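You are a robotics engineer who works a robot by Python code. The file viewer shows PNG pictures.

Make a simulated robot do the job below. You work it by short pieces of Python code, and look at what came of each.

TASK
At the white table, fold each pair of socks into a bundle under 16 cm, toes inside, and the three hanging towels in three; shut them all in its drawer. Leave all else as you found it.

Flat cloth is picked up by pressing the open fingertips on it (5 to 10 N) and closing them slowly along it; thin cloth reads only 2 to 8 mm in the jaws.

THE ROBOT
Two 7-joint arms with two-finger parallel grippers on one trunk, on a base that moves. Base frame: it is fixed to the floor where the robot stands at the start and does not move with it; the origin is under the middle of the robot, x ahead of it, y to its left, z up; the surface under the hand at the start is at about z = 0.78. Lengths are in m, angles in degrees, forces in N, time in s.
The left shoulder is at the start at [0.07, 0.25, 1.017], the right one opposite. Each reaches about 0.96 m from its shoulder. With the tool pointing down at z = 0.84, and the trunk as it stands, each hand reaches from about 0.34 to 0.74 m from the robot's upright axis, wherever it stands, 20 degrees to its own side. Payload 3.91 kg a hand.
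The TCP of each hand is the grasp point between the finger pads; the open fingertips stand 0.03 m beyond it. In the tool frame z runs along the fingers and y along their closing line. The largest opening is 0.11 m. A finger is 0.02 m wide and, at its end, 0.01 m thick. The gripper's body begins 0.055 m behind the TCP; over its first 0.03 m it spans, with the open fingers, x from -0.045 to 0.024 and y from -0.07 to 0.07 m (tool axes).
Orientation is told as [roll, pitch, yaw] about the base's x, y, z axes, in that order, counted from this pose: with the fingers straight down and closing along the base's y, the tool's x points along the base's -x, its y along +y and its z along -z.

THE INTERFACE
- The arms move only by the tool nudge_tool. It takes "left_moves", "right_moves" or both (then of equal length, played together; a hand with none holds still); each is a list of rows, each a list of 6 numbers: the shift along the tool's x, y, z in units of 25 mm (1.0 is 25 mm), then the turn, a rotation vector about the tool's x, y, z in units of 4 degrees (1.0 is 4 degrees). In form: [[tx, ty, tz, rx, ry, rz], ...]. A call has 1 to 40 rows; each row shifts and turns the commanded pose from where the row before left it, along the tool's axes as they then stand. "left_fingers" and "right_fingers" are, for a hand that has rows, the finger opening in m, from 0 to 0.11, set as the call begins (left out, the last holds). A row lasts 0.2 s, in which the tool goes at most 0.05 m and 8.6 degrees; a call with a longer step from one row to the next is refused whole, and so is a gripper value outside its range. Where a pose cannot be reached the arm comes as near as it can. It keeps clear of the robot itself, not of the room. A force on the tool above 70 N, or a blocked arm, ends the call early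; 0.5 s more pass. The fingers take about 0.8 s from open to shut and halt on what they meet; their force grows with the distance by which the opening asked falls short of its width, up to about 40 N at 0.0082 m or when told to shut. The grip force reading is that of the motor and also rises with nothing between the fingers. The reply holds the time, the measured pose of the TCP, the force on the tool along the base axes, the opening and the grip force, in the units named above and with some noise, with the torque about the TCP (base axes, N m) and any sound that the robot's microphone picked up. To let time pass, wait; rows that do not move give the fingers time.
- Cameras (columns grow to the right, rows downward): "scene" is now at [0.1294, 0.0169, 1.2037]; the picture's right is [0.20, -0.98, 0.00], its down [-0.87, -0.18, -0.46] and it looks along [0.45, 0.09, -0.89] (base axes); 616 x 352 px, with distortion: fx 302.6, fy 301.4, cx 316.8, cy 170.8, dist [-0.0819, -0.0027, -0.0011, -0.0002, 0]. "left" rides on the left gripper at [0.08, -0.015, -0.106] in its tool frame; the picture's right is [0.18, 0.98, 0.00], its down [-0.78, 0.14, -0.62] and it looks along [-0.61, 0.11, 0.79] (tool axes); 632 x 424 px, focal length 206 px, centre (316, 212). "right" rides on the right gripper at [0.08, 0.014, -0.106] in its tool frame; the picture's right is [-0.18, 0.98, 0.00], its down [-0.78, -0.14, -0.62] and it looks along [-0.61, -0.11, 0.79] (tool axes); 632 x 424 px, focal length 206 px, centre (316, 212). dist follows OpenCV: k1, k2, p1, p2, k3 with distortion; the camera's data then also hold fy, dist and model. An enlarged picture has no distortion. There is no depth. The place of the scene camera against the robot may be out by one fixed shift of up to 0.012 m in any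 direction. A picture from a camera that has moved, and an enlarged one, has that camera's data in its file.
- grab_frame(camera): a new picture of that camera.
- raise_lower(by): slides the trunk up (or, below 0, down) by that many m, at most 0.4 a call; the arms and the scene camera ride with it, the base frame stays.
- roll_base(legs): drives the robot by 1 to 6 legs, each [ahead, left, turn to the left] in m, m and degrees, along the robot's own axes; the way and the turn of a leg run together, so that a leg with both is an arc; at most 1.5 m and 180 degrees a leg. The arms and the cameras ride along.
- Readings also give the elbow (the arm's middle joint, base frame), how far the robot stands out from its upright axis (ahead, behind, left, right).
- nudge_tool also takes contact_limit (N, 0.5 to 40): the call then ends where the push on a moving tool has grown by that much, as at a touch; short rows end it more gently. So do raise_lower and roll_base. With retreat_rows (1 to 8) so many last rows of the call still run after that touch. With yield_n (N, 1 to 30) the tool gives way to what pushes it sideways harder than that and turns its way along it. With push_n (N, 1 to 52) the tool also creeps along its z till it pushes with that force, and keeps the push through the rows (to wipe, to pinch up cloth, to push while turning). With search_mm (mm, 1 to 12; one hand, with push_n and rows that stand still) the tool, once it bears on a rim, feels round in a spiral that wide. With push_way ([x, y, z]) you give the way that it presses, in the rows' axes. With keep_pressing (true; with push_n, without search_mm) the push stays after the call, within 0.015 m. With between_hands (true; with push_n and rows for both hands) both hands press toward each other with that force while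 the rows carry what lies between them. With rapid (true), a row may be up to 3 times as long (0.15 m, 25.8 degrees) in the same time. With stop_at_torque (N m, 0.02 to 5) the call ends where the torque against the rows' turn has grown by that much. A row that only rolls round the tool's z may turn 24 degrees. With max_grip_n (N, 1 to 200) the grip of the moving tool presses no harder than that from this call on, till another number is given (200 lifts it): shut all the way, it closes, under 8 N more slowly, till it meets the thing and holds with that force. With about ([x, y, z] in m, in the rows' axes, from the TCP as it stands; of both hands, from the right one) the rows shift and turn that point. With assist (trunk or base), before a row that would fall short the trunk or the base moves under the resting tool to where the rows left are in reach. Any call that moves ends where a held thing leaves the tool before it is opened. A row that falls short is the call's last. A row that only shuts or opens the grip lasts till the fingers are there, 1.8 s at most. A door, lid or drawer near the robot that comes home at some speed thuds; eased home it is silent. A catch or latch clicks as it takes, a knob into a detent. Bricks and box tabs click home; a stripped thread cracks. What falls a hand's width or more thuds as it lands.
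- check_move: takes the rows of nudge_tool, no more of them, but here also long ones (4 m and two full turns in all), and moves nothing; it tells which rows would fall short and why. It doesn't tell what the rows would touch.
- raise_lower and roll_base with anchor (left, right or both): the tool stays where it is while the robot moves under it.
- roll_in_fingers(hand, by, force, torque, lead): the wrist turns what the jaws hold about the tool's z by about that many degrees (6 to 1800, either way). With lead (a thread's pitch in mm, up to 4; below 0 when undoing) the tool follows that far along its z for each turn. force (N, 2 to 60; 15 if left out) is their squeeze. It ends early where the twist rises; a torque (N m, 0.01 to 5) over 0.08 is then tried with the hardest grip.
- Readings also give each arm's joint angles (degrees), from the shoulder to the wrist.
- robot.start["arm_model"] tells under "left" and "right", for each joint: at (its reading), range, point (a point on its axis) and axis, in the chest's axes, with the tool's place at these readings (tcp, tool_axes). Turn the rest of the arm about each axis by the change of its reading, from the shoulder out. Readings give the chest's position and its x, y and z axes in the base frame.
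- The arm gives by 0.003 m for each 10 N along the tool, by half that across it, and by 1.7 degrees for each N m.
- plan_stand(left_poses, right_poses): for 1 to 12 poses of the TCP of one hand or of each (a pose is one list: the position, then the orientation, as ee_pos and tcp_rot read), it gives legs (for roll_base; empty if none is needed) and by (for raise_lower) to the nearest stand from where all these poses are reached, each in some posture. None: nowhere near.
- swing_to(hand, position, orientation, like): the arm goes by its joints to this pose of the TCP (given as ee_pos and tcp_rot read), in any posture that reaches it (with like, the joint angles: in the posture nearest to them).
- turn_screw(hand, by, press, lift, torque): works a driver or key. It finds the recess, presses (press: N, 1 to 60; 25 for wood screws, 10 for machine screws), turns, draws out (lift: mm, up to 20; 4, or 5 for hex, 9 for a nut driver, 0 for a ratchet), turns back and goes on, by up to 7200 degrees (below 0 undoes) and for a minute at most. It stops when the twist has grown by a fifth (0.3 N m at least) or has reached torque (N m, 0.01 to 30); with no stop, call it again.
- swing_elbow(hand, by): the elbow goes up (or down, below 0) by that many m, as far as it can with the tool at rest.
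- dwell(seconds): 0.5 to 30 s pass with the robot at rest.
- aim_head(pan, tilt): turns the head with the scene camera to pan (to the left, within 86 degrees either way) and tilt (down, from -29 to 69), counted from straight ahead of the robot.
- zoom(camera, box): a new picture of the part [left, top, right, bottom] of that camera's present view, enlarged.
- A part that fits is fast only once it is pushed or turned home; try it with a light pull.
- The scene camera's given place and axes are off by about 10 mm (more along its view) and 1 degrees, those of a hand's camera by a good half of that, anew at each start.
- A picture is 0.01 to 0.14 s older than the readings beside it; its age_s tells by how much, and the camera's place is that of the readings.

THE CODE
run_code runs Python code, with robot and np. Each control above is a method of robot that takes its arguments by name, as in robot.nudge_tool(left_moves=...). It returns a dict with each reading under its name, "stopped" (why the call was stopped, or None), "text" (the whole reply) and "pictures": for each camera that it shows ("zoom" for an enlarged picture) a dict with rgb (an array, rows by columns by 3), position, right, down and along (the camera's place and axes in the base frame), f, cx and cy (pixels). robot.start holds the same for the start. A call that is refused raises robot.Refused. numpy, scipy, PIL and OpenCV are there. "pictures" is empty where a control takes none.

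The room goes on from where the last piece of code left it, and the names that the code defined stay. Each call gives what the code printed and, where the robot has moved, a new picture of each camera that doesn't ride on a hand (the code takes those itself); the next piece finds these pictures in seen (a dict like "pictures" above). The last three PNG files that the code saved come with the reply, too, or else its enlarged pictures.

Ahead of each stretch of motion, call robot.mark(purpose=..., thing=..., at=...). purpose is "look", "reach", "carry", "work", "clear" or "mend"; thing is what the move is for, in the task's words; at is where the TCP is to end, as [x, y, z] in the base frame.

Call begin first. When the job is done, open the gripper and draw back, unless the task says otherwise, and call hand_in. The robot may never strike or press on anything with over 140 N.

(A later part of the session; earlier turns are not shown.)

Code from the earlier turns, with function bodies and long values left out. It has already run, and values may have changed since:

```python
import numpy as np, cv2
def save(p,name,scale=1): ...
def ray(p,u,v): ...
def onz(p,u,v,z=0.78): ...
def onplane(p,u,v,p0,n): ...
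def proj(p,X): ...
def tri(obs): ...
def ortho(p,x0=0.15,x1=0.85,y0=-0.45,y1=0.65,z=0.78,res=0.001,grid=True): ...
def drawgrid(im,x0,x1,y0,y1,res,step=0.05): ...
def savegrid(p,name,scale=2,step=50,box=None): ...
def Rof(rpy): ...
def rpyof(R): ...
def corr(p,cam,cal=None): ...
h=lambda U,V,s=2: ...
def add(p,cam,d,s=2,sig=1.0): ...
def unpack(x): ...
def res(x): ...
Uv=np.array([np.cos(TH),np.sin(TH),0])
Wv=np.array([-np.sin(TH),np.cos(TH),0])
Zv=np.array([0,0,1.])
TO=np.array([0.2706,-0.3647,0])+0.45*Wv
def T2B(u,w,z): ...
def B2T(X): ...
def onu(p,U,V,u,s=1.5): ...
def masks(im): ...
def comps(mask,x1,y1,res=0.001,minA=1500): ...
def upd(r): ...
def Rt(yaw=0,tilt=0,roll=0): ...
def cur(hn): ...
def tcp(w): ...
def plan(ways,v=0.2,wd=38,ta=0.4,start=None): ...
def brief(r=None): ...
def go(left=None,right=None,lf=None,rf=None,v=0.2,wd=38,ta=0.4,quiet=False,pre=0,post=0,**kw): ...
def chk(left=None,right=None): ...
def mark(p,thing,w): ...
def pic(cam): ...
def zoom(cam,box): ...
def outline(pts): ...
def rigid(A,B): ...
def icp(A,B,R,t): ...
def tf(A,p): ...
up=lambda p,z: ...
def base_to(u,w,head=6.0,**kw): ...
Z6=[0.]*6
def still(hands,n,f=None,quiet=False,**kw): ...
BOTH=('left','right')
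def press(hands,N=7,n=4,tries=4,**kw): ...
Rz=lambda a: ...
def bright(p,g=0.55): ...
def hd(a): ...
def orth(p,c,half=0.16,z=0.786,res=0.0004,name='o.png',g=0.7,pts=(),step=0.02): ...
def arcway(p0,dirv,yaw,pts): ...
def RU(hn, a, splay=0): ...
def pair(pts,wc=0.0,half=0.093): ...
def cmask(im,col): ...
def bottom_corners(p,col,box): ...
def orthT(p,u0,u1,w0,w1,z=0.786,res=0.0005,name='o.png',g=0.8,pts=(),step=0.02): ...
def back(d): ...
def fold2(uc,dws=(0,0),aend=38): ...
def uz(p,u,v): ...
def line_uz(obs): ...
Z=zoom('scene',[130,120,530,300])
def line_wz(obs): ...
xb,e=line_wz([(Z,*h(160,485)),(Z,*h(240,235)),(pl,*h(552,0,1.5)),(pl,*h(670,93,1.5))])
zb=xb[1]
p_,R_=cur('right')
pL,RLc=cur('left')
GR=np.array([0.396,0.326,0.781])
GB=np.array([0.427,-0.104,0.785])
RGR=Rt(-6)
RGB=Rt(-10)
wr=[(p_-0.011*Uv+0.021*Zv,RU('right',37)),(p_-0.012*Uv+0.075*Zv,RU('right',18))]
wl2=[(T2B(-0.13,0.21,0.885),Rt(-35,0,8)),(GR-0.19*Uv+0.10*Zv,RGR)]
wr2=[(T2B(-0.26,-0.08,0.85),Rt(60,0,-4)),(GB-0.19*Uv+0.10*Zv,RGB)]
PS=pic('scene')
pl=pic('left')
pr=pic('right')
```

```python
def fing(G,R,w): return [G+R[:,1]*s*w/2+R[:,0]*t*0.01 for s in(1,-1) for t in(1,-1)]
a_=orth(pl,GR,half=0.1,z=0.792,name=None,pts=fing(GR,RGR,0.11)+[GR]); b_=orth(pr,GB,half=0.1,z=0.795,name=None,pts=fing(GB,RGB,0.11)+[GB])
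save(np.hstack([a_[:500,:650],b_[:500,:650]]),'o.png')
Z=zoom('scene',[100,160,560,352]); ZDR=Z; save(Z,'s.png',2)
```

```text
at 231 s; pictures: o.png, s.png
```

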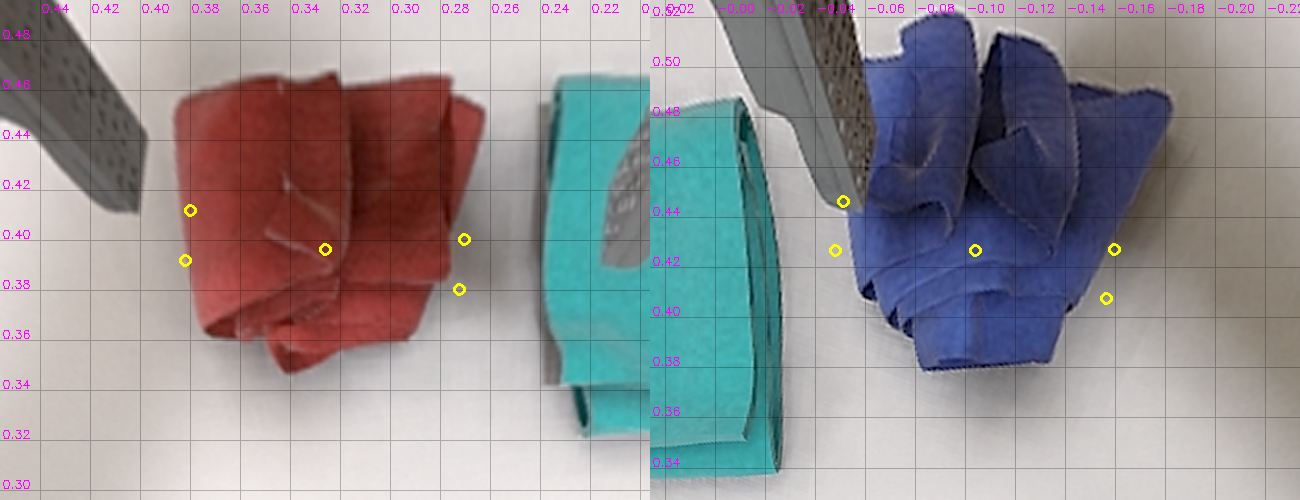

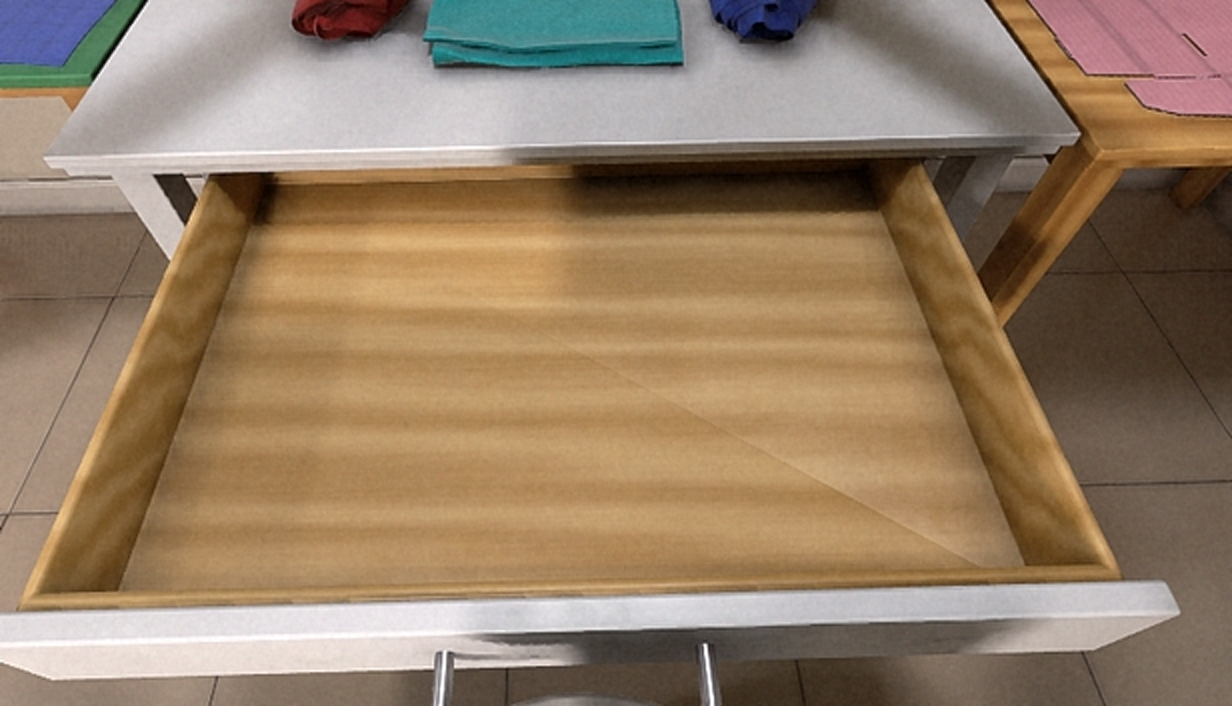

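```python
print(B2T(onz(ZDR,*h(40,592),0.737)),B2T(onz(ZDR,*h(1100,565),0.737)))
for z in (0.65,0.66,0.67,0.68): print(z,B2T(onz(ZDR,*h(118,590),z)),B2T(onz(ZDR,*h(1025,565),z)),B2T(onz(ZDR,*h(878,210),z)),B2T(onz(ZDR,*h(252,222),z)))
GR=np.array([0.400,0.3295,0.781]); GB=np.array([0.430,-0.106,0.785])
r=go(left=[(up(GR,0.05),RGR),(up(GR,0.006),RGR)],right=[(up(GB,0.05),RGB),(up(GB,0.006),RGB)],v=0.10,quiet=True)
mark("work","sock bundles",(GR,RGR))
ok=press(BOTH,N=4,n=3)
Za=zoom('left',[160,70,480,280]); Zb=zoom('right',[150,70,470,280])
r=still(BOTH,8,f=0.02,push_n=3,max_grip_n=7)
Zc=zoom('left',[160,70,480,280]); Zd=zoom('right',[150,70,470,280])
save(np.vstack([np.hstack([bright(Za,.8),bright(Zb,.7)]),np.hstack([bright(Zc,.8),bright(Zd,.7)])]),'r.png',1)
Z=zoom('scene',[170,50,450,160]); save(bright(Z,.7),'s.png',2)
```

```text
[-0.3187  0.3185  0.737 ] [-0.3225 -0.3175  0.737 ]
0.65 [-0.2968  0.3206  0.65  ] [-0.2994 -0.3202  0.65  ] [ 0.0272 -0.3206  0.65  ] [0.0339 0.3211 0.65  ]
0.66 [-0.2993  0.315   0.66  ] [-0.3019 -0.3147  0.66  ] [ 0.0191 -0.3152  0.66  ] [0.0256 0.3155 0.66  ]
0.67 [-0.3019  0.3094  0.67  ] [-0.3044 -0.3093  0.67  ] [ 0.0109 -0.3097  0.67  ] [0.0174 0.31   0.67  ]
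0.68 [-0.3044  0.3038  0.68  ] [-0.3069 -0.3038  0.68  ] [ 0.0028 -0.3042  0.68  ] [0.0091 0.3044 0.68  ]
t 236.3 stopped: None
  left tip [0.4    0.33   0.7788] rot [-0.1, -0.3, -5.9] F [1.8, 0.8, 4.1] w 0.1098 g 0.1 q [96.0, 19.1, -109.7, 45.2, 106.6, -81.1, 12.1]
  right tip [ 0.4299 -0.1053  0.785 ] rot [0.3, 0.0, -10.1] F [-1.0, -1.5, 4.5] w 0.1095 g 0.1 q [89.5, 20.7, -90.5, 50.6, 90.2, -88.7, 45.9]
  > left joints allow a turn about the tool's z of: [180.0, -160.0]
  > right joints allow a turn about the tool's z of: [120.0, -210.0]
t 242.9 stopped: None
  left tip [0.3998 0.3297 0.7787] rot [-0.2, 0.0, -5.9] F [-1.3, -0.2, 3.0] w 0.032 g 5.0 q [95.8, 19.0, -109.2, 44.8, 106.3, -81.6, 12.0]
  right tip [ 0.4296 -0.1052  0.7848] rot [0.1, 0.1, -9.9] F [-0.1, 0.3, 2.6] w 0.0299 g 4.1 q [89.3, 20.6, -90.1, 50.6, 89.7, -89.1, 45.7]
  > left joints allow a turn about the tool's z of: [180.0, -160.0]
  > right joints allow a turn about the tool's z of: [120.0, -210.0]
at 246 s; pictures: scene, r.png, s.png
```

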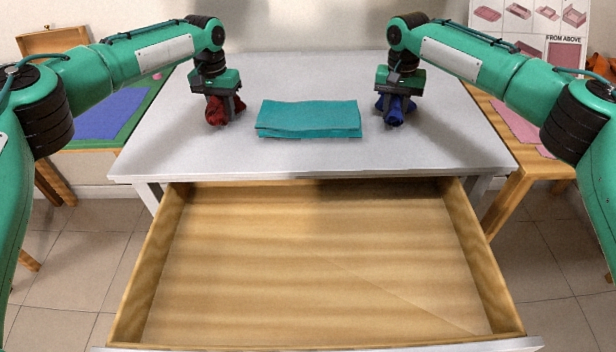

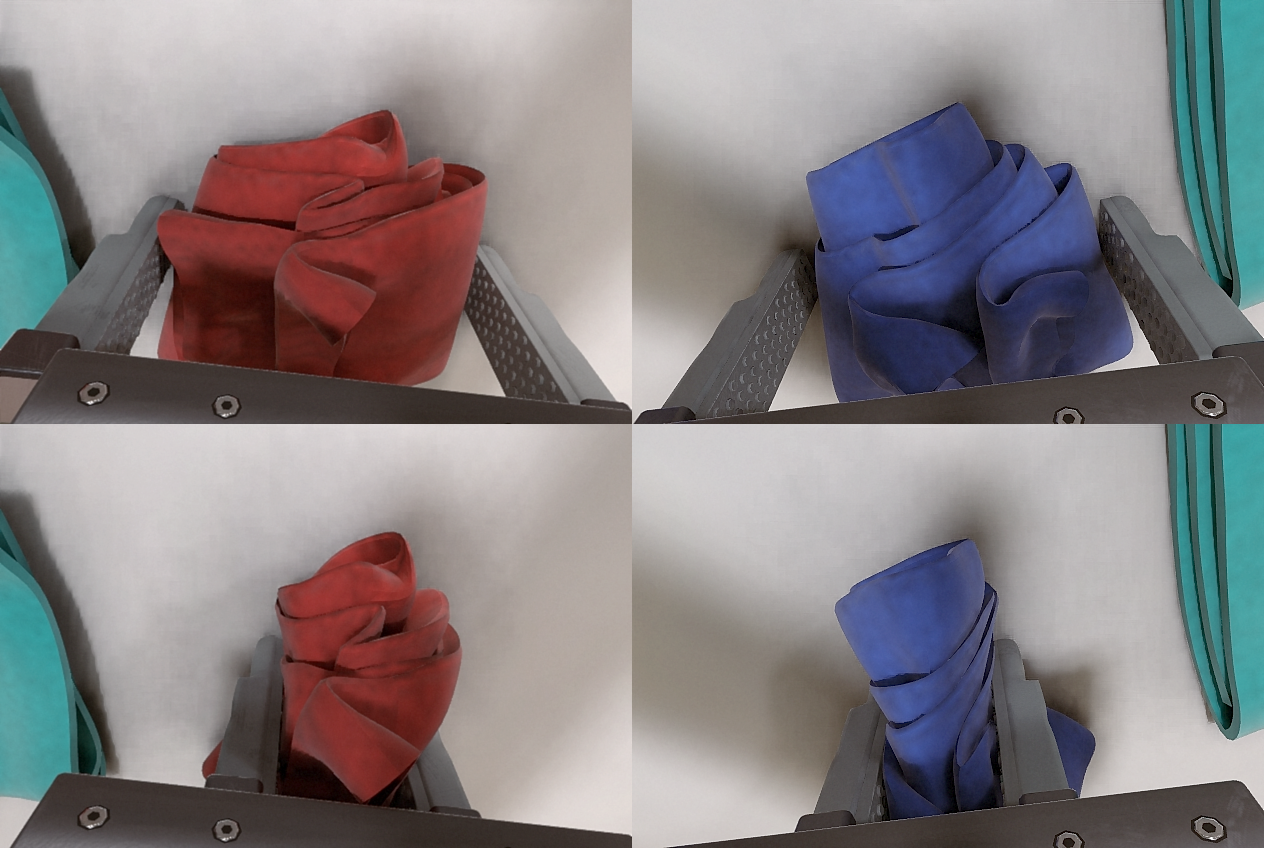

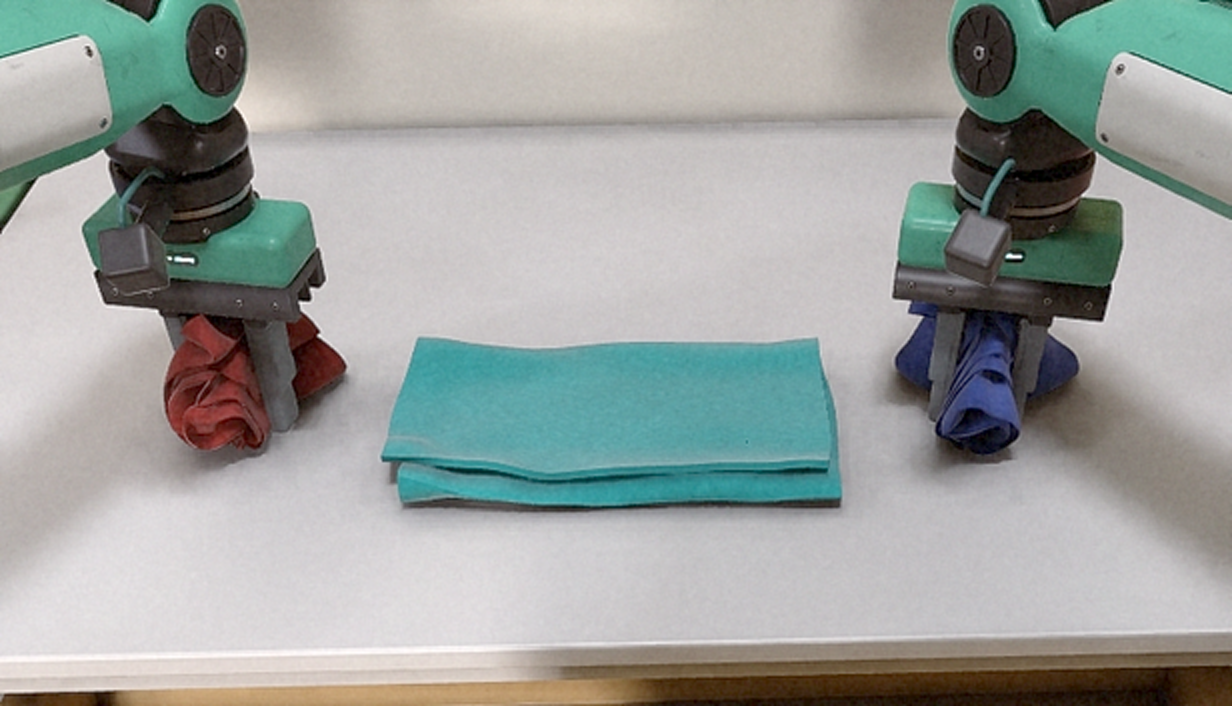

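```python
pL,RLc=cur('left'); pR,RRc=cur('right')
DL=T2B(-0.238,0.228,0.652); DR=T2B(-0.243,-0.228,0.656); RD=Rt(3)
wl=[(up(pL,0.03)-0.008*Uv,RLc),(T2B(0.02,0.228,0.83),Rt(-2)),(T2B(-0.14,0.228,0.80),RD),(up(DL,0.06)+0.008*Uv,RD),(up(DL,0.016),RD)]
wr=[(up(pR,0.03)-0.008*Uv,RRc),(T2B(0.02,-0.22,0.834),Rt(-4)),(T2B(-0.14,-0.228,0.804),RD),(up(DR,0.06)+0.008*Uv,RD),(up(DR,0.016),RD)]
chk(wl+[(DL,RD)],wr+[(DR,RD)])
mark("carry","sock bundles",(DL,RD))
r=go(left=wl,right=wr,v=0.15)
Zc=zoom('left',[100,40,540,300]); Zd=zoom('right',[90,40,530,300])
save(np.hstack([bright(Zc,.8),bright(Zd,.7)]),'r.png',1)
```

```text
every row is in reach
t 255.4 stopped: None
  left tip [-0.0373  0.286   0.6657] rot [0.3, 0.0, 3.0] F [-0.2, -0.6, -0.4] w 0.029 g 5.1 q [97.3, 54.6, -125.9, 137.4, 69.7, -67.3, 82.7]
  right tip [ 0.0063 -0.1696  0.67  ] rot [-0.1, -0.1, 2.7] F [0.0, 0.7, -0.2] w 0.0269 g 5.0 q [75.5, 58.8, -100.6, 138.1, 67.3, -80.7, 85.1]
  > left joints allow a turn about the tool's z of: [260.0, -90.0]
  > right joints allow a turn about the tool's z of: [90.0, -270.0]
at 256 s; pictures: scene, r.png
```

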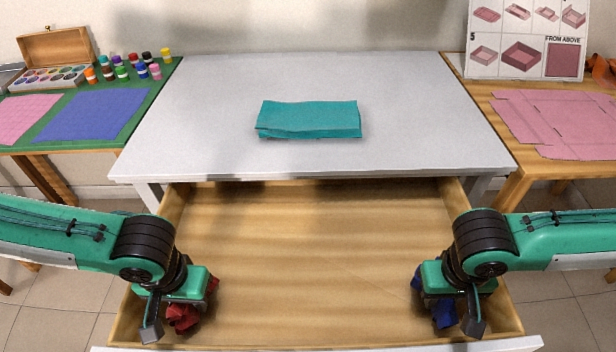

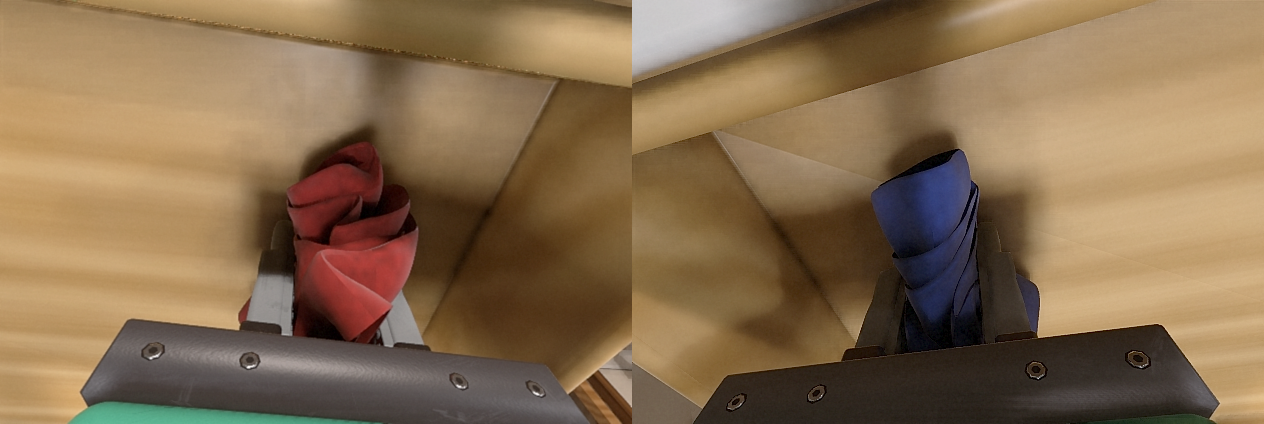

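```python
r=go(left=[(up(DL,0.006),RD)],right=[(up(DR,0.006),RD)],v=0.03,ta=0.2,quiet=True)
ok=press(BOTH,N=3,n=3,tries=5)
ZD_={hn:cur(hn)[0][2] for hn in BOTH}
mark("clear","sock bundles",(up(DL,0.1),RD))
pL,RLc=cur('left'); pR,RRc=cur('right')
r=go(left=[(up(pL,0.003),RLc)],right=[(up(pR,0.003),RRc)],lf=0.10,rf=0.10,v=0.02,ta=0.2,post=4,quiet=True,max_grip_n=20)
r=go(left=[(up(pL,0.10),RLc)],right=[(up(pR,0.10),RRc)],v=0.14)
Zc=zoom('left',[180,70,480,280]); Zd=zoom('right',[150,70,450,280])
save(np.hstack([bright(Zc,.7),bright(Zd,.6)]),'r.png',1)
print(ZD_)
```

```text
t 262.1 stopped: None
  left tip [-0.0366  0.2832  0.6528] rot [-0.1, 0.0, 2.9] F [-0.3, -0.5, 2.0] w 0.0291 g 5.1 q [95.3, 54.0, -126.1, 136.3, 67.8, -66.1, 83.1]
  right tip [ 0.006  -0.1695  0.6569] rot [-0.1, -0.1, 3.1] F [0.3, 0.3, 2.9] w 0.0269 g 4.1 q [74.0, 58.5, -101.3, 137.2, 65.4, -79.7, 84.6]
  > left joints allow a turn about the tool's z of: [260.0, -90.0]
  > right joints allow a turn about the tool's z of: [90.0, -270.0]
t 265.3 stopped: None
  left tip [-0.0371  0.2834  0.7535] rot [-0.3, 0.0, 2.9] F [-0.1, -0.5, -0.3] w 0.1001 g 0.1 q [108.0, 57.9, -119.3, 141.5, 84.9, -73.7, 78.8]
  right tip [ 0.0059 -0.1697  0.7566] rot [0.0, 0.1, 3.2] F [0.2, 0.2, 0.3] w 0.0999 g 0.2 q [84.0, 60.4, -92.1, 142.1, 82.3, -87.9, 84.5]
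  > left joints allow a turn about the tool's z of: [250.0, -90.0]
  > right joints allow a turn about the tool's z of: [80.0, -250.0]
{'left': np.float64(0.6528000456926013), 'right': np.float64(0.6569000913851331)}
at 265 s; pictures: scene, r.png
```

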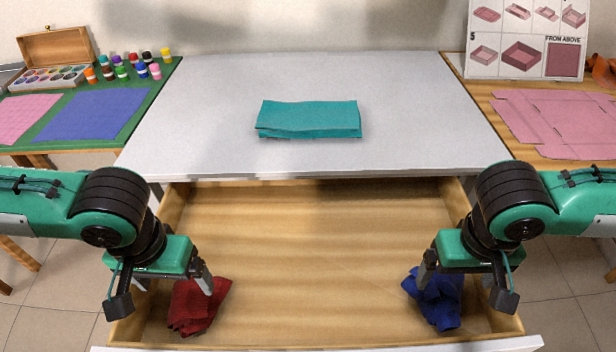

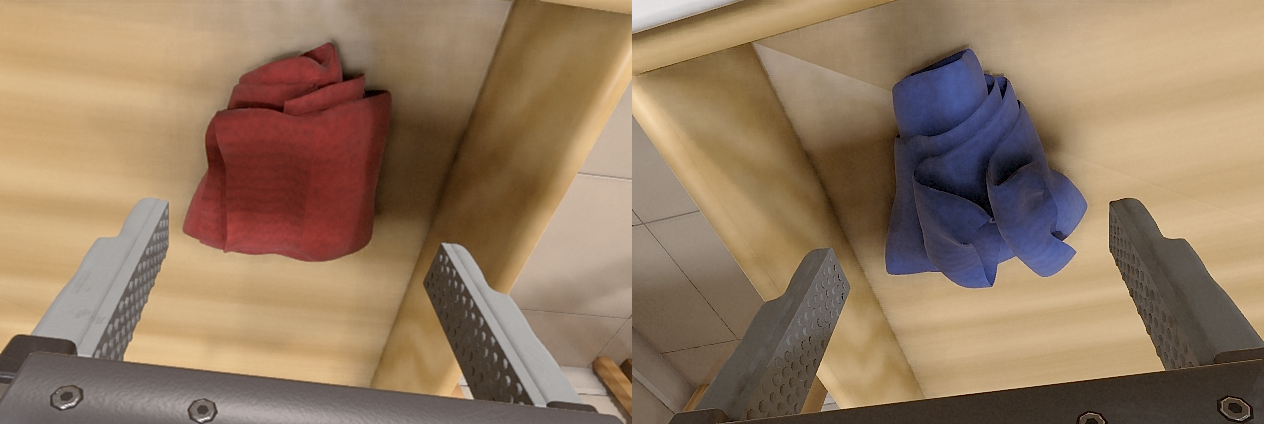

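```python
def extent(p,col,z,box):
    u0,u1,w0,w1=box; res=0.0005
    us=np.arange(u1,u0,-res); ws=np.arange(w1,w0,-res); Wg,Ug=np.meshgrid(ws,us)
    uv=proj(p,TO+Ug.reshape(-1,1)*Uv+Wg.reshape(-1,1)*Wv+z*Zv)
    im=cv2.remap(np.asarray(p['rgb']).astype(np.uint8),uv[:,0].reshape(Ug.shape).astype(np.float32),uv[:,1].reshape(Ug.shape).astype(np.float32),cv2.INTER_LINEAR)
    f=im.astype(float)+1
    M={'red':(f[...,0]>2.0*f[...,1])&(f[...,2]>0.7*f[...,1]),'blue':(f[...,2]>1.25*f[...,1])&(f[...,2]>1.4*f[...,0])}.get(col)
    if M is None: M=cmask(im,col)
    M=cv2.morphologyEx(M.astype(np.uint8),cv2.MORPH_OPEN,np.ones((3,3))); M=cv2.morphologyEx(M,cv2.MORPH_CLOSE,np.ones((9,9)))
    c=max(cv2.findContours(M,cv2.RETR_EXTERNAL,cv2.CHAIN_APPROX_NONE)[0],key=cv2.contourArea)
    hl=cv2.convexHull(c)[:,0].astype(float); D=np.max(np.linalg.norm(hl[:,None]-hl[None],axis=2))*res
    rect=cv2.minAreaRect(c); U_=u1-hl[:,1]*res; W2=w1-hl[:,0]*res
    print(col,'rect',np.round(np.array(rect[1])*res,3),'diam %.3f'%D,'u',U_.min().round(3),U_.max().round(3),'w',W2.min().round(3),W2.max().round(3))
extent(Zc,'red',0.675,(-0.33,-0.12,0.12,0.32)); extent(Zd,'blue',0.675,(-0.33,-0.12,-0.32,-0.12))
Z=zoom('scene',[235,85,385,150]); extent(Z,'teal',0.795,(0.05,0.32,-0.17,0.17))
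orthT(Z,0.06,0.30,-0.16,0.17,z=0.795,res=0.0004); save(Z,'s.png',1.5)
```

```text
red rect [0.102 0.116] diam 0.127 u -0.296 -0.18 w 0.166 0.268
blue rect [0.112 0.132] diam 0.138 u -0.296 -0.163 w -0.297 -0.173
teal rect [0.258 0.166] diam 0.297 u 0.092 0.264 w -0.122 0.136
at 265 s; pictures: o.png, s.png
```

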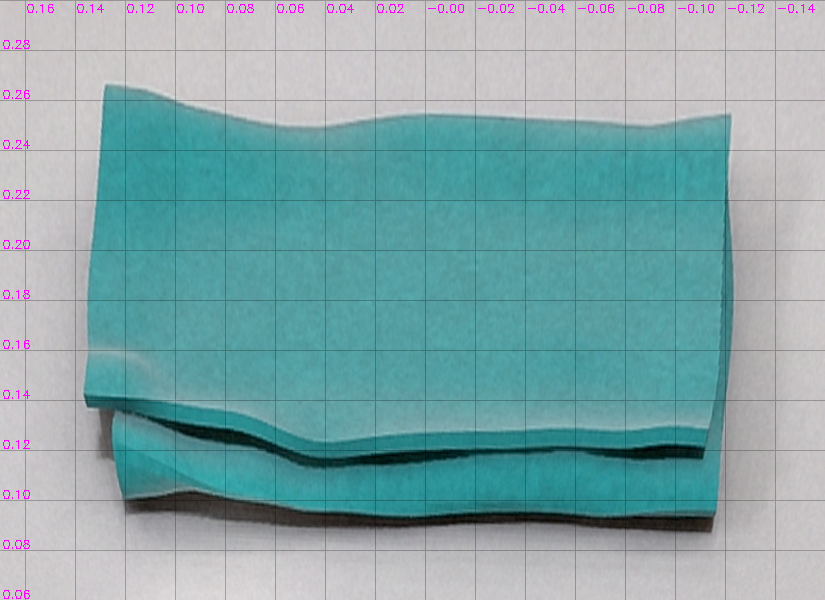

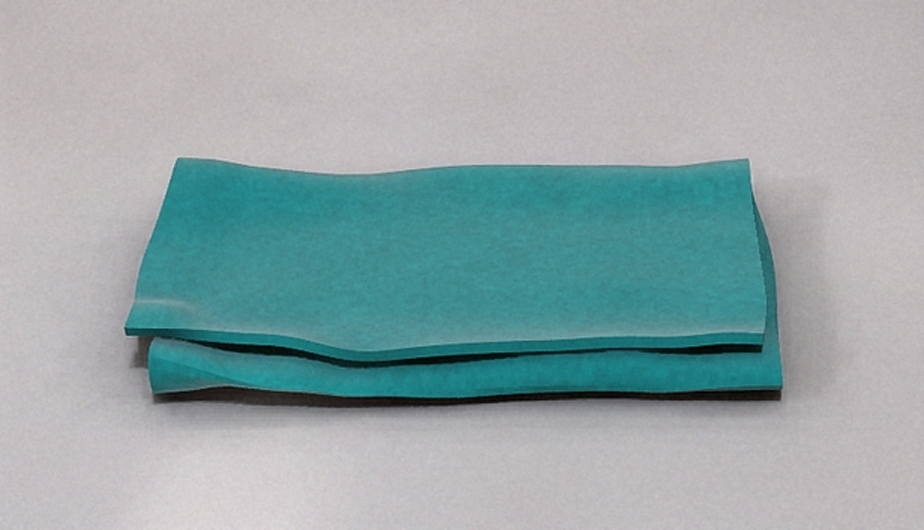

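```python
RSL=Rt(6,0,-6); RSR=Rt(6,0,6)
gl=T2B(0.178,0.108,0.781); gr=T2B(0.175,-0.099,0.785)
wl=[(T2B(-0.13,0.20,0.83),Rt(5,0,-2)),(gl-0.06*Uv+0.06*Zv,RSL),(up(gl,0.024),RSL)]
wr=[(T2B(-0.13,-0.20,0.834),Rt(5,0,2)),(gr-0.06*Uv+0.06*Zv,RSR),(up(gr,0.024),RSR)]
chk(wl+[(gl,RSL)],wr+[(gr,RSR)])
mark("reach","folded middle towel",(gl,RSL))
r=go(left=wl,right=wr,lf=0.058,rf=0.058,v=0.18)
pl=pic('left');pr=pic('right')
pp=[B2T(q) for q in fing(gl,RSL,0.058)+fing(gr,RSR,0.058)]
save(np.hstack([orthT(p,0.06,0.30,-0.16,0.17,name=None,res=0.0005,z=0.792,pts=pp) for p in(pl,pr)]),'o.png')
save(np.hstack([bright(pl,.8),bright(pr,.8)]),'r.png',1)
```

```text
every row is in reach
t 268.9 stopped: None
  left tip [0.3899 0.2086 0.806 ] rot [-5.9, -0.1, 6.0] F [-0.2, -0.7, -0.2] w 0.0571 g 0.0 q [97.4, 14.2, -105.7, 50.8, 109.1, -80.3, 34.3]
  right tip [0.408  0.0038 0.8113] rot [6.0, -0.4, 6.2] F [0.0, 0.5, 0.3] w 0.0597 g 0.0 q [89.8, 13.7, -86.3, 51.2, 92.0, -88.5, 37.1]
  > left joints allow a turn about the tool's z of: [200.0, -140.0]
  > right joints allow a turn about the tool's z of: [130.0, -200.0]
at 269 s; pictures: scene, o.png, r.png
```

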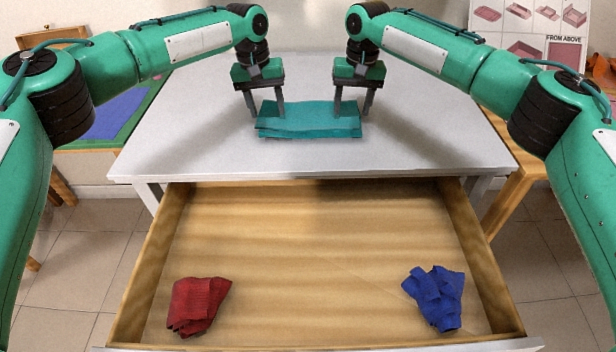

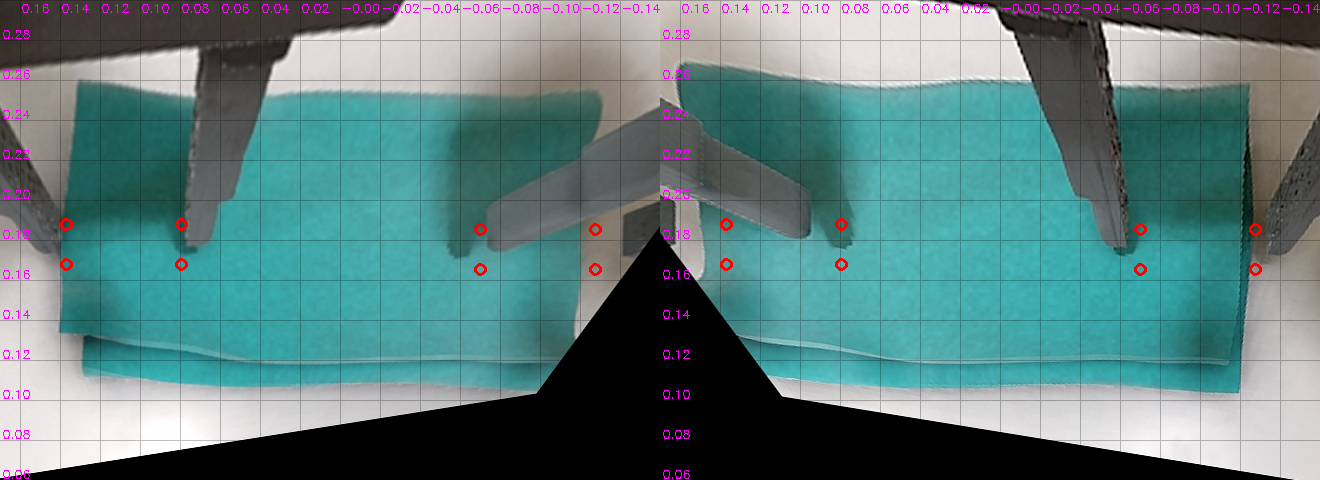

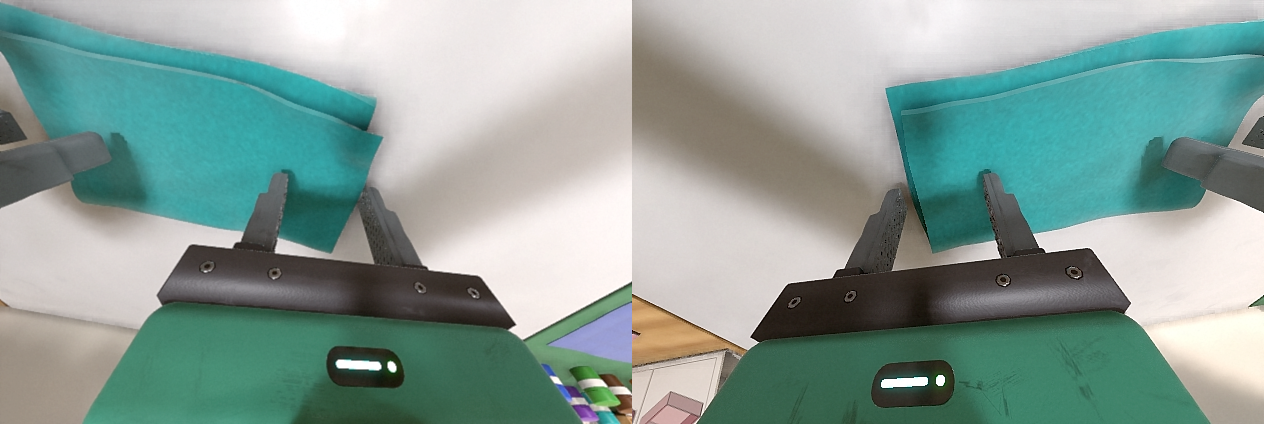

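```python
def sidepinch(gl,gr,thing,op=0.058):
    mark("work",thing,(gl,RSL))
    r=go(left=[(up(gl,0.010),RSL)],right=[(up(gr,0.010),RSR)],v=0.05,quiet=True)
    if not press(BOTH): return
    Za=zoom('left',[200,90,460,260]); Zb=zoom('right',[170,90,430,260])
    def inward(hn,d,n):
        R=cur(hn)[1]; v=R.T@(Wv*(-d if hn=='left' else d))/0.025/n
        return [[float(v[0]),float(v[1]),float(v[2]),0,0,0]]*n
    r=upd(robot.nudge_tool(left_moves=inward('left',0.008,1),right_moves=inward('right',0.008,1),push_n=7))
    r=upd(robot.nudge_tool(left_moves=inward('left',0.014,3)+[Z6]*2,right_moves=inward('right',0.014,3)+[Z6]*2,left_fingers=0.0,right_fingers=0.0,push_n=7,max_grip_n=20)); brief(r)
    Zc=zoom('left',[200,90,460,260]); Zd=zoom('right',[170,90,430,260])
    save(np.vstack([np.hstack([bright(Za,.8),bright(Zb,.8)]),np.hstack([bright(Zc,.8),bright(Zd,.8)])]),'r.png',1)
gl=T2B(0.183,0.111,0.780); gr=T2B(0.181,-0.100,0.785)
sidepinch(gl,gr,"folded middle towel")
Z=zoom('scene',[235,70,385,150]); save(Z,'s.png',1.5)
```

```text
t 271.6 stopped: None
  left tip [0.3938 0.2125 0.7845] rot [-6.1, -0.2, 6.1] F [-0.8, 0.5, 5.8] w 0.057 g 0.0 q [95.3, 13.7, -105.5, 49.0, 108.2, -79.0, 33.1]
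  right tip [0.414  0.0022 0.7911] rot [6.3, 0.0, 5.7] F [-0.4, -0.8, 5.2] w 0.0566 g 0.0 q [88.1, 12.6, -86.2, 48.1, 91.3, -87.5, 35.5]
  > left joints allow a turn about the tool's z of: [200.0, -140.0]
  > right joints allow a turn about the tool's z of: [130.0, -200.0]
t 273.8 stopped: None
  left tip [0.3964 0.1891 0.7857] rot [-6.3, -0.4, 6.1] F [0.0, -2.5, 7.5] w 0.0266 g 2.8 q [94.9, 11.3, -104.7, 47.6, 107.7, -79.1, 34.2]
  right tip [0.4116 0.0251 0.7917] rot [6.1, 0.0, 5.9] F [-0.2, 2.2, 6.6] w 0.026 g 2.6 q [88.1, 9.8, -85.8, 45.9, 90.8, -87.7, 36.0]
  > left joints allow a turn about the tool's z of: [200.0, -140.0]
  > right joints allow a turn about the tool's z of: [130.0, -200.0]
at 275 s; pictures: scene, r.png, s.png
```

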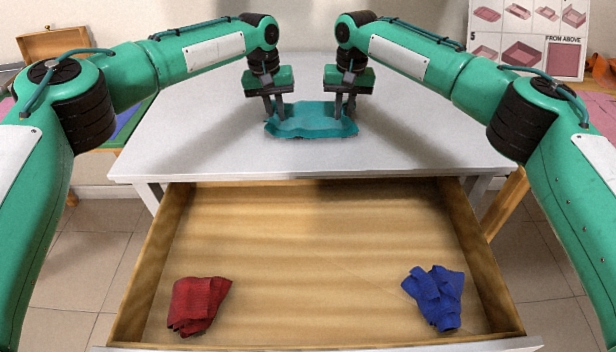

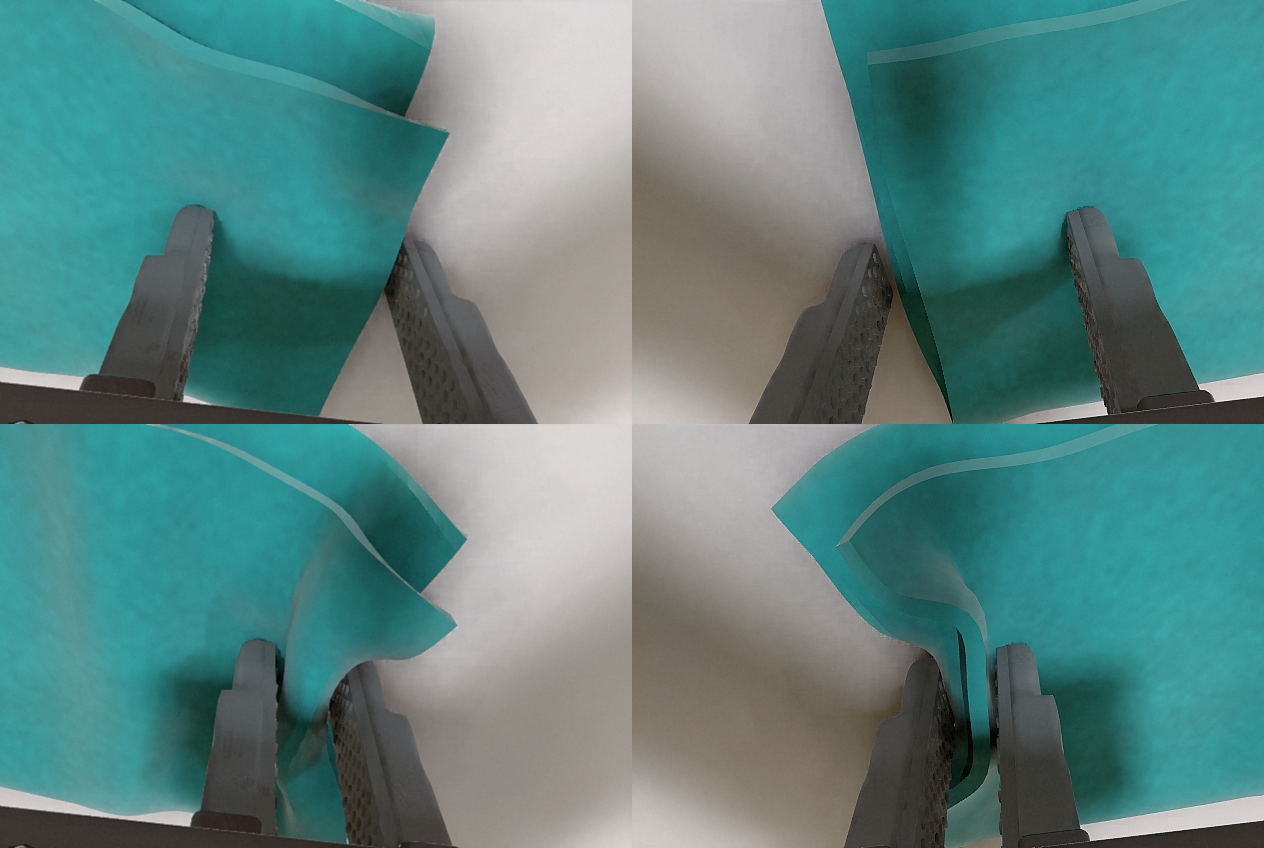

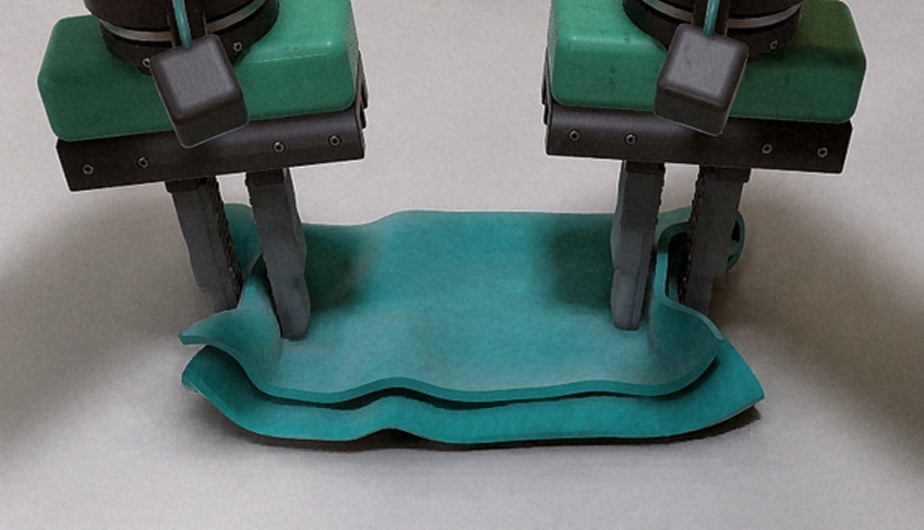

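```python
r=still(BOTH,2,f=0.0,push_n=7,max_grip_n=20)
Zc=zoom('left',[200,90,460,260]); Zd=zoom('right',[170,90,430,260])
save(np.hstack([bright(Zc,.8),bright(Zd,.8)]),'r.png',1)
Z=zoom('scene',[235,70,385,150]); save(Z,'s.png',1.5)
```

```text
t 275.9 stopped: None
  left tip [0.3962 0.1897 0.7865] rot [-6.2, -0.4, 6.3] F [0.4, -1.6, 7.4] w 0.0116 g 18.7 q [94.9, 11.4, -104.5, 47.6, 107.5, -79.3, 34.5]
  right tip [0.4119 0.0245 0.794 ] rot [6.3, 0.0, 5.9] F [-0.6, 0.8, 8.3] w 0.0132 g 16.6 q [88.1, 9.9, -85.5, 46.0, 90.8, -87.8, 36.0]
  > left joints allow a turn about the tool's z of: [200.0, -140.0]
  > right joints allow a turn about the tool's z of: [130.0, -200.0]
at 278 s; pictures: scene, r.png, s.png
```

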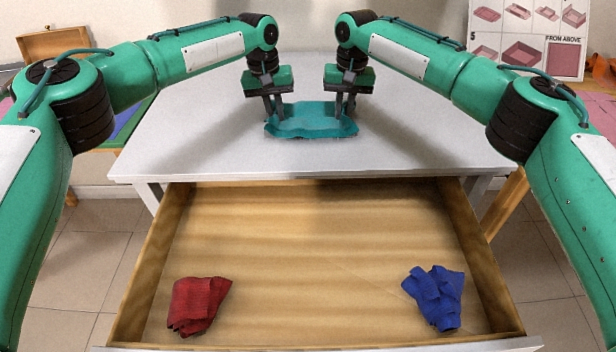

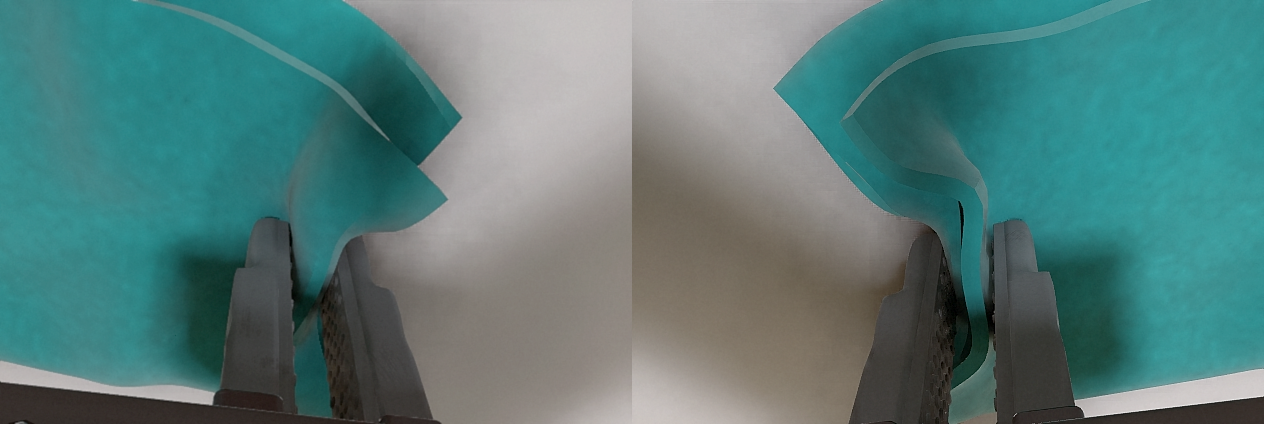

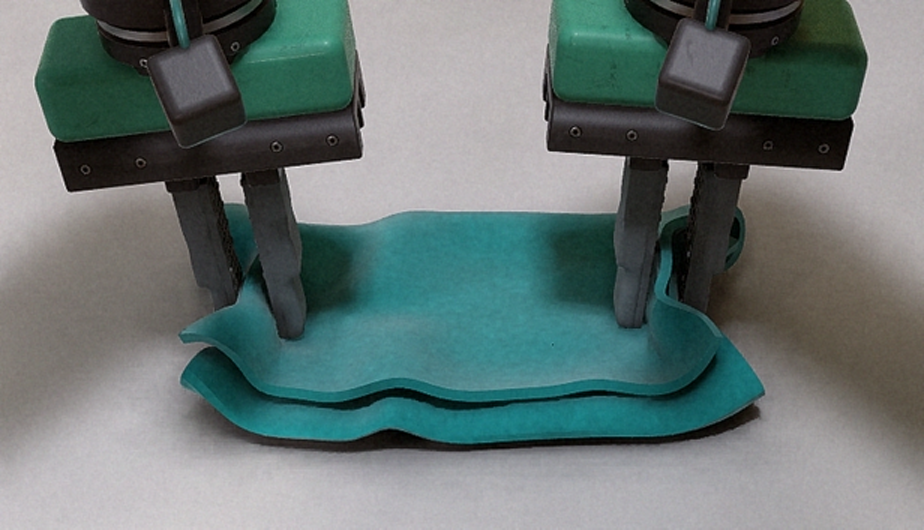

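```python
def carry2(pts,spread=0.002,lean=1.0):
    # pts: (du,dw,z) of the pair's middle in table coordinates
    W_={}; c={hn:B2T(cur(hn)[0]) for hn in BOTH}; m_=(c['left']+c['right'])/2
    for hn,s in(('left',1),('right',-1)):
        o=c[hn]-m_
        W_[hn]=[(T2B(u+o[0],w_+o[1]+s*spread,z-0.002*s),Rt(6,0,-s*ro)) for u,w_,z,ro in pts]
    return W_,m_
_,m_=carry2([]); print(m_)
W_,_=carry2([(m_[0]-0.006,m_[1],0.815,6),(m_[0]-0.07,m_[1],0.84,6),(-0.06,0.0,0.83,6),(-0.18,-0.002,0.77,5),(-0.228,-0.003,0.715,4)],0.003)
chk(**W_)
mark("carry","folded middle towel",(T2B(-0.235,0.085,0.662),RSL))
r=go(**W_,v=0.13,ta=0.6)
Zc=zoom('left',[100,40,540,300]); Zd=zoom('right',[90,40,530,300])
save(np.hstack([bright(Zc,.8),bright(Zd,.8)]),'r.png',1)
Z=zoom('scene',[150,200,480,352]); save(bright(Z,.8),'s.png',1.5)
```

```text
[0.182  0.0053 0.7902]
every row is in reach
t 283.0 stopped: None
  left tip [-0.0123  0.143   0.7114] rot [-4.1, 0.1, 5.8] F [0.0, -5.3, -0.4] w 0.0103 g 18.1 q [99.1, 32.0, -115.7, 133.2, 80.2, -65.6, 101.3]
  right tip [ 0.0041 -0.0296  0.7134] rot [4.3, 0.4, 5.7] F [-0.6, 5.1, 0.3] w 0.0107 g 19.5 q [78.6, 36.4, -94.3, 133.2, 75.3, -84.0, 97.6]
  > left joints allow a turn about the tool's z of: [270.0, -70.0]
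  > right joints allow a turn about the tool's z of: [80.0, -270.0]
at 283 s; pictures: scene, r.png, s.png
```

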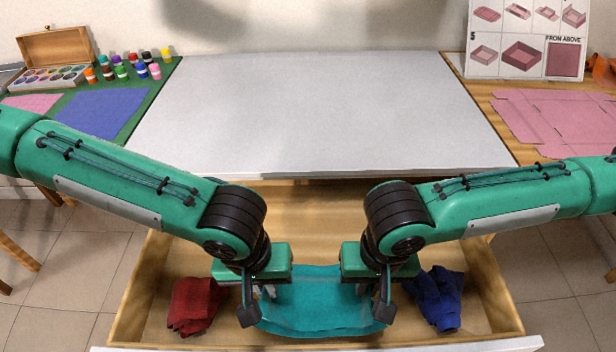

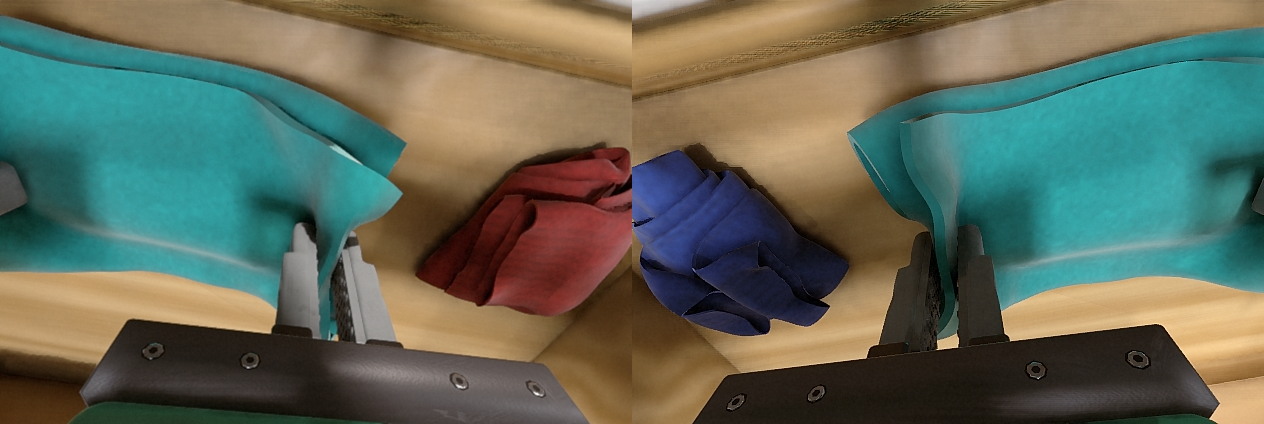

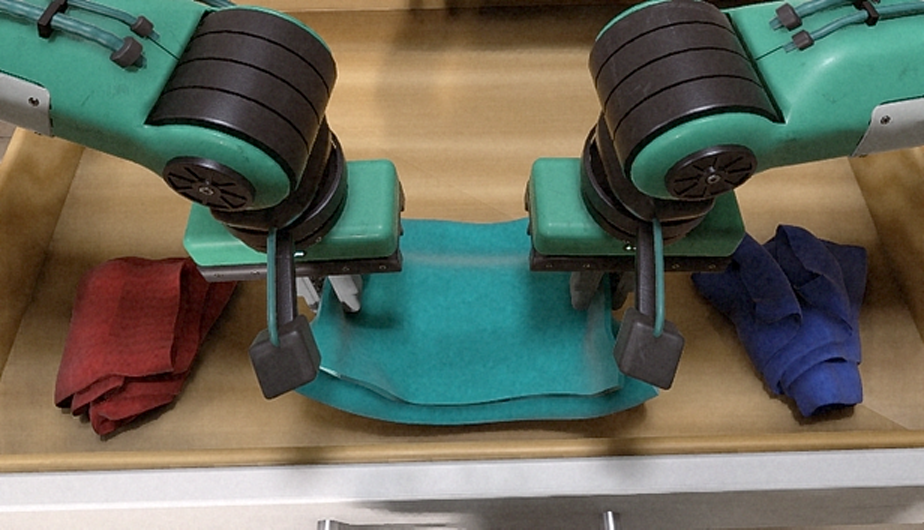

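```python
def laydown(u,wc,thing,spread=-0.002,out=0.018,op=0.056):
    W_,_=carry2([(u,wc,0.6655,3)],spread)
    r=go(**W_,v=0.07)
    if r['stopped']: return
    mark("clear",thing,(up(cur('left')[0],0.1),cur('left')[1]))
    c={hn:cur(hn) for hn in BOTH}
    r=go(left=[(c['left'][0]+out*Wv+0.005*Zv,c['left'][1])],right=[(c['right'][0]-out*Wv+0.005*Zv,c['right'][1])],lf=op,rf=op,v=0.04,ta=0.2,pre=1,post=1,quiet=True)
    c={hn:cur(hn) for hn in BOTH}
    r=go(left=[(c['left'][0]+0.09*Zv,Rt(6))],right=[(c['right'][0]+0.09*Zv,Rt(6))],v=0.14)
    Zc=zoom('left',[60,40,500,320]); Zd=zoom('right',[130,40,570,320])
    save(np.hstack([bright(Zc,.8),bright(Zd,.8)]),'r.png',1)
laydown(-0.233,-0.003,"folded middle towel")
Z=zoom('scene',[150,200,480,352]); save(bright(Z,.8),'s.png',1.5)
```

```text
t 284.7 stopped: None
  left tip [-0.0157  0.1409  0.6635] rot [-2.7, 0.3, 6.1] F [-0.3, -2.3, 2.9] w 0.0093 g 17.5 q [94.7, 29.2, -119.6, 130.6, 74.0, -64.2, 104.0]
  right tip [ 0.0008 -0.0294  0.6699] rot [2.6, -0.3, 6.3] F [0.6, 3.2, 7.0] w 0.0106 g 18.9 q [75.0, 34.9, -98.2, 131.3, 68.8, -83.2, 97.7]
  > left joints allow a turn about the tool's z of: [280.0, -70.0]
  > right joints allow a turn about the tool's z of: [80.0, -280.0]
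t 289.4 stopped: None
  left tip [-0.0179  0.1597  0.7577] rot [0.1, 0.0, 5.8] F [-0.3, -0.5, -0.4] w 0.0559 g 0.1 q [105.9, 32.8, -113.2, 135.3, 89.1, -70.6, 99.8]
  right tip [ 0.0029 -0.0478  0.7627] rot [-0.1, -0.4, 6.0] F [0.0, 0.2, -0.1] w 0.0555 g 0.1 q [84.5, 36.5, -90.7, 135.6, 83.5, -90.6, 99.0]
  > left joints allow a turn about the tool's z of: [270.0, -70.0]
  > right joints allow a turn about the tool's z of: [70.0, -270.0]
at 289 s; pictures: scene, r.png, s.png
```

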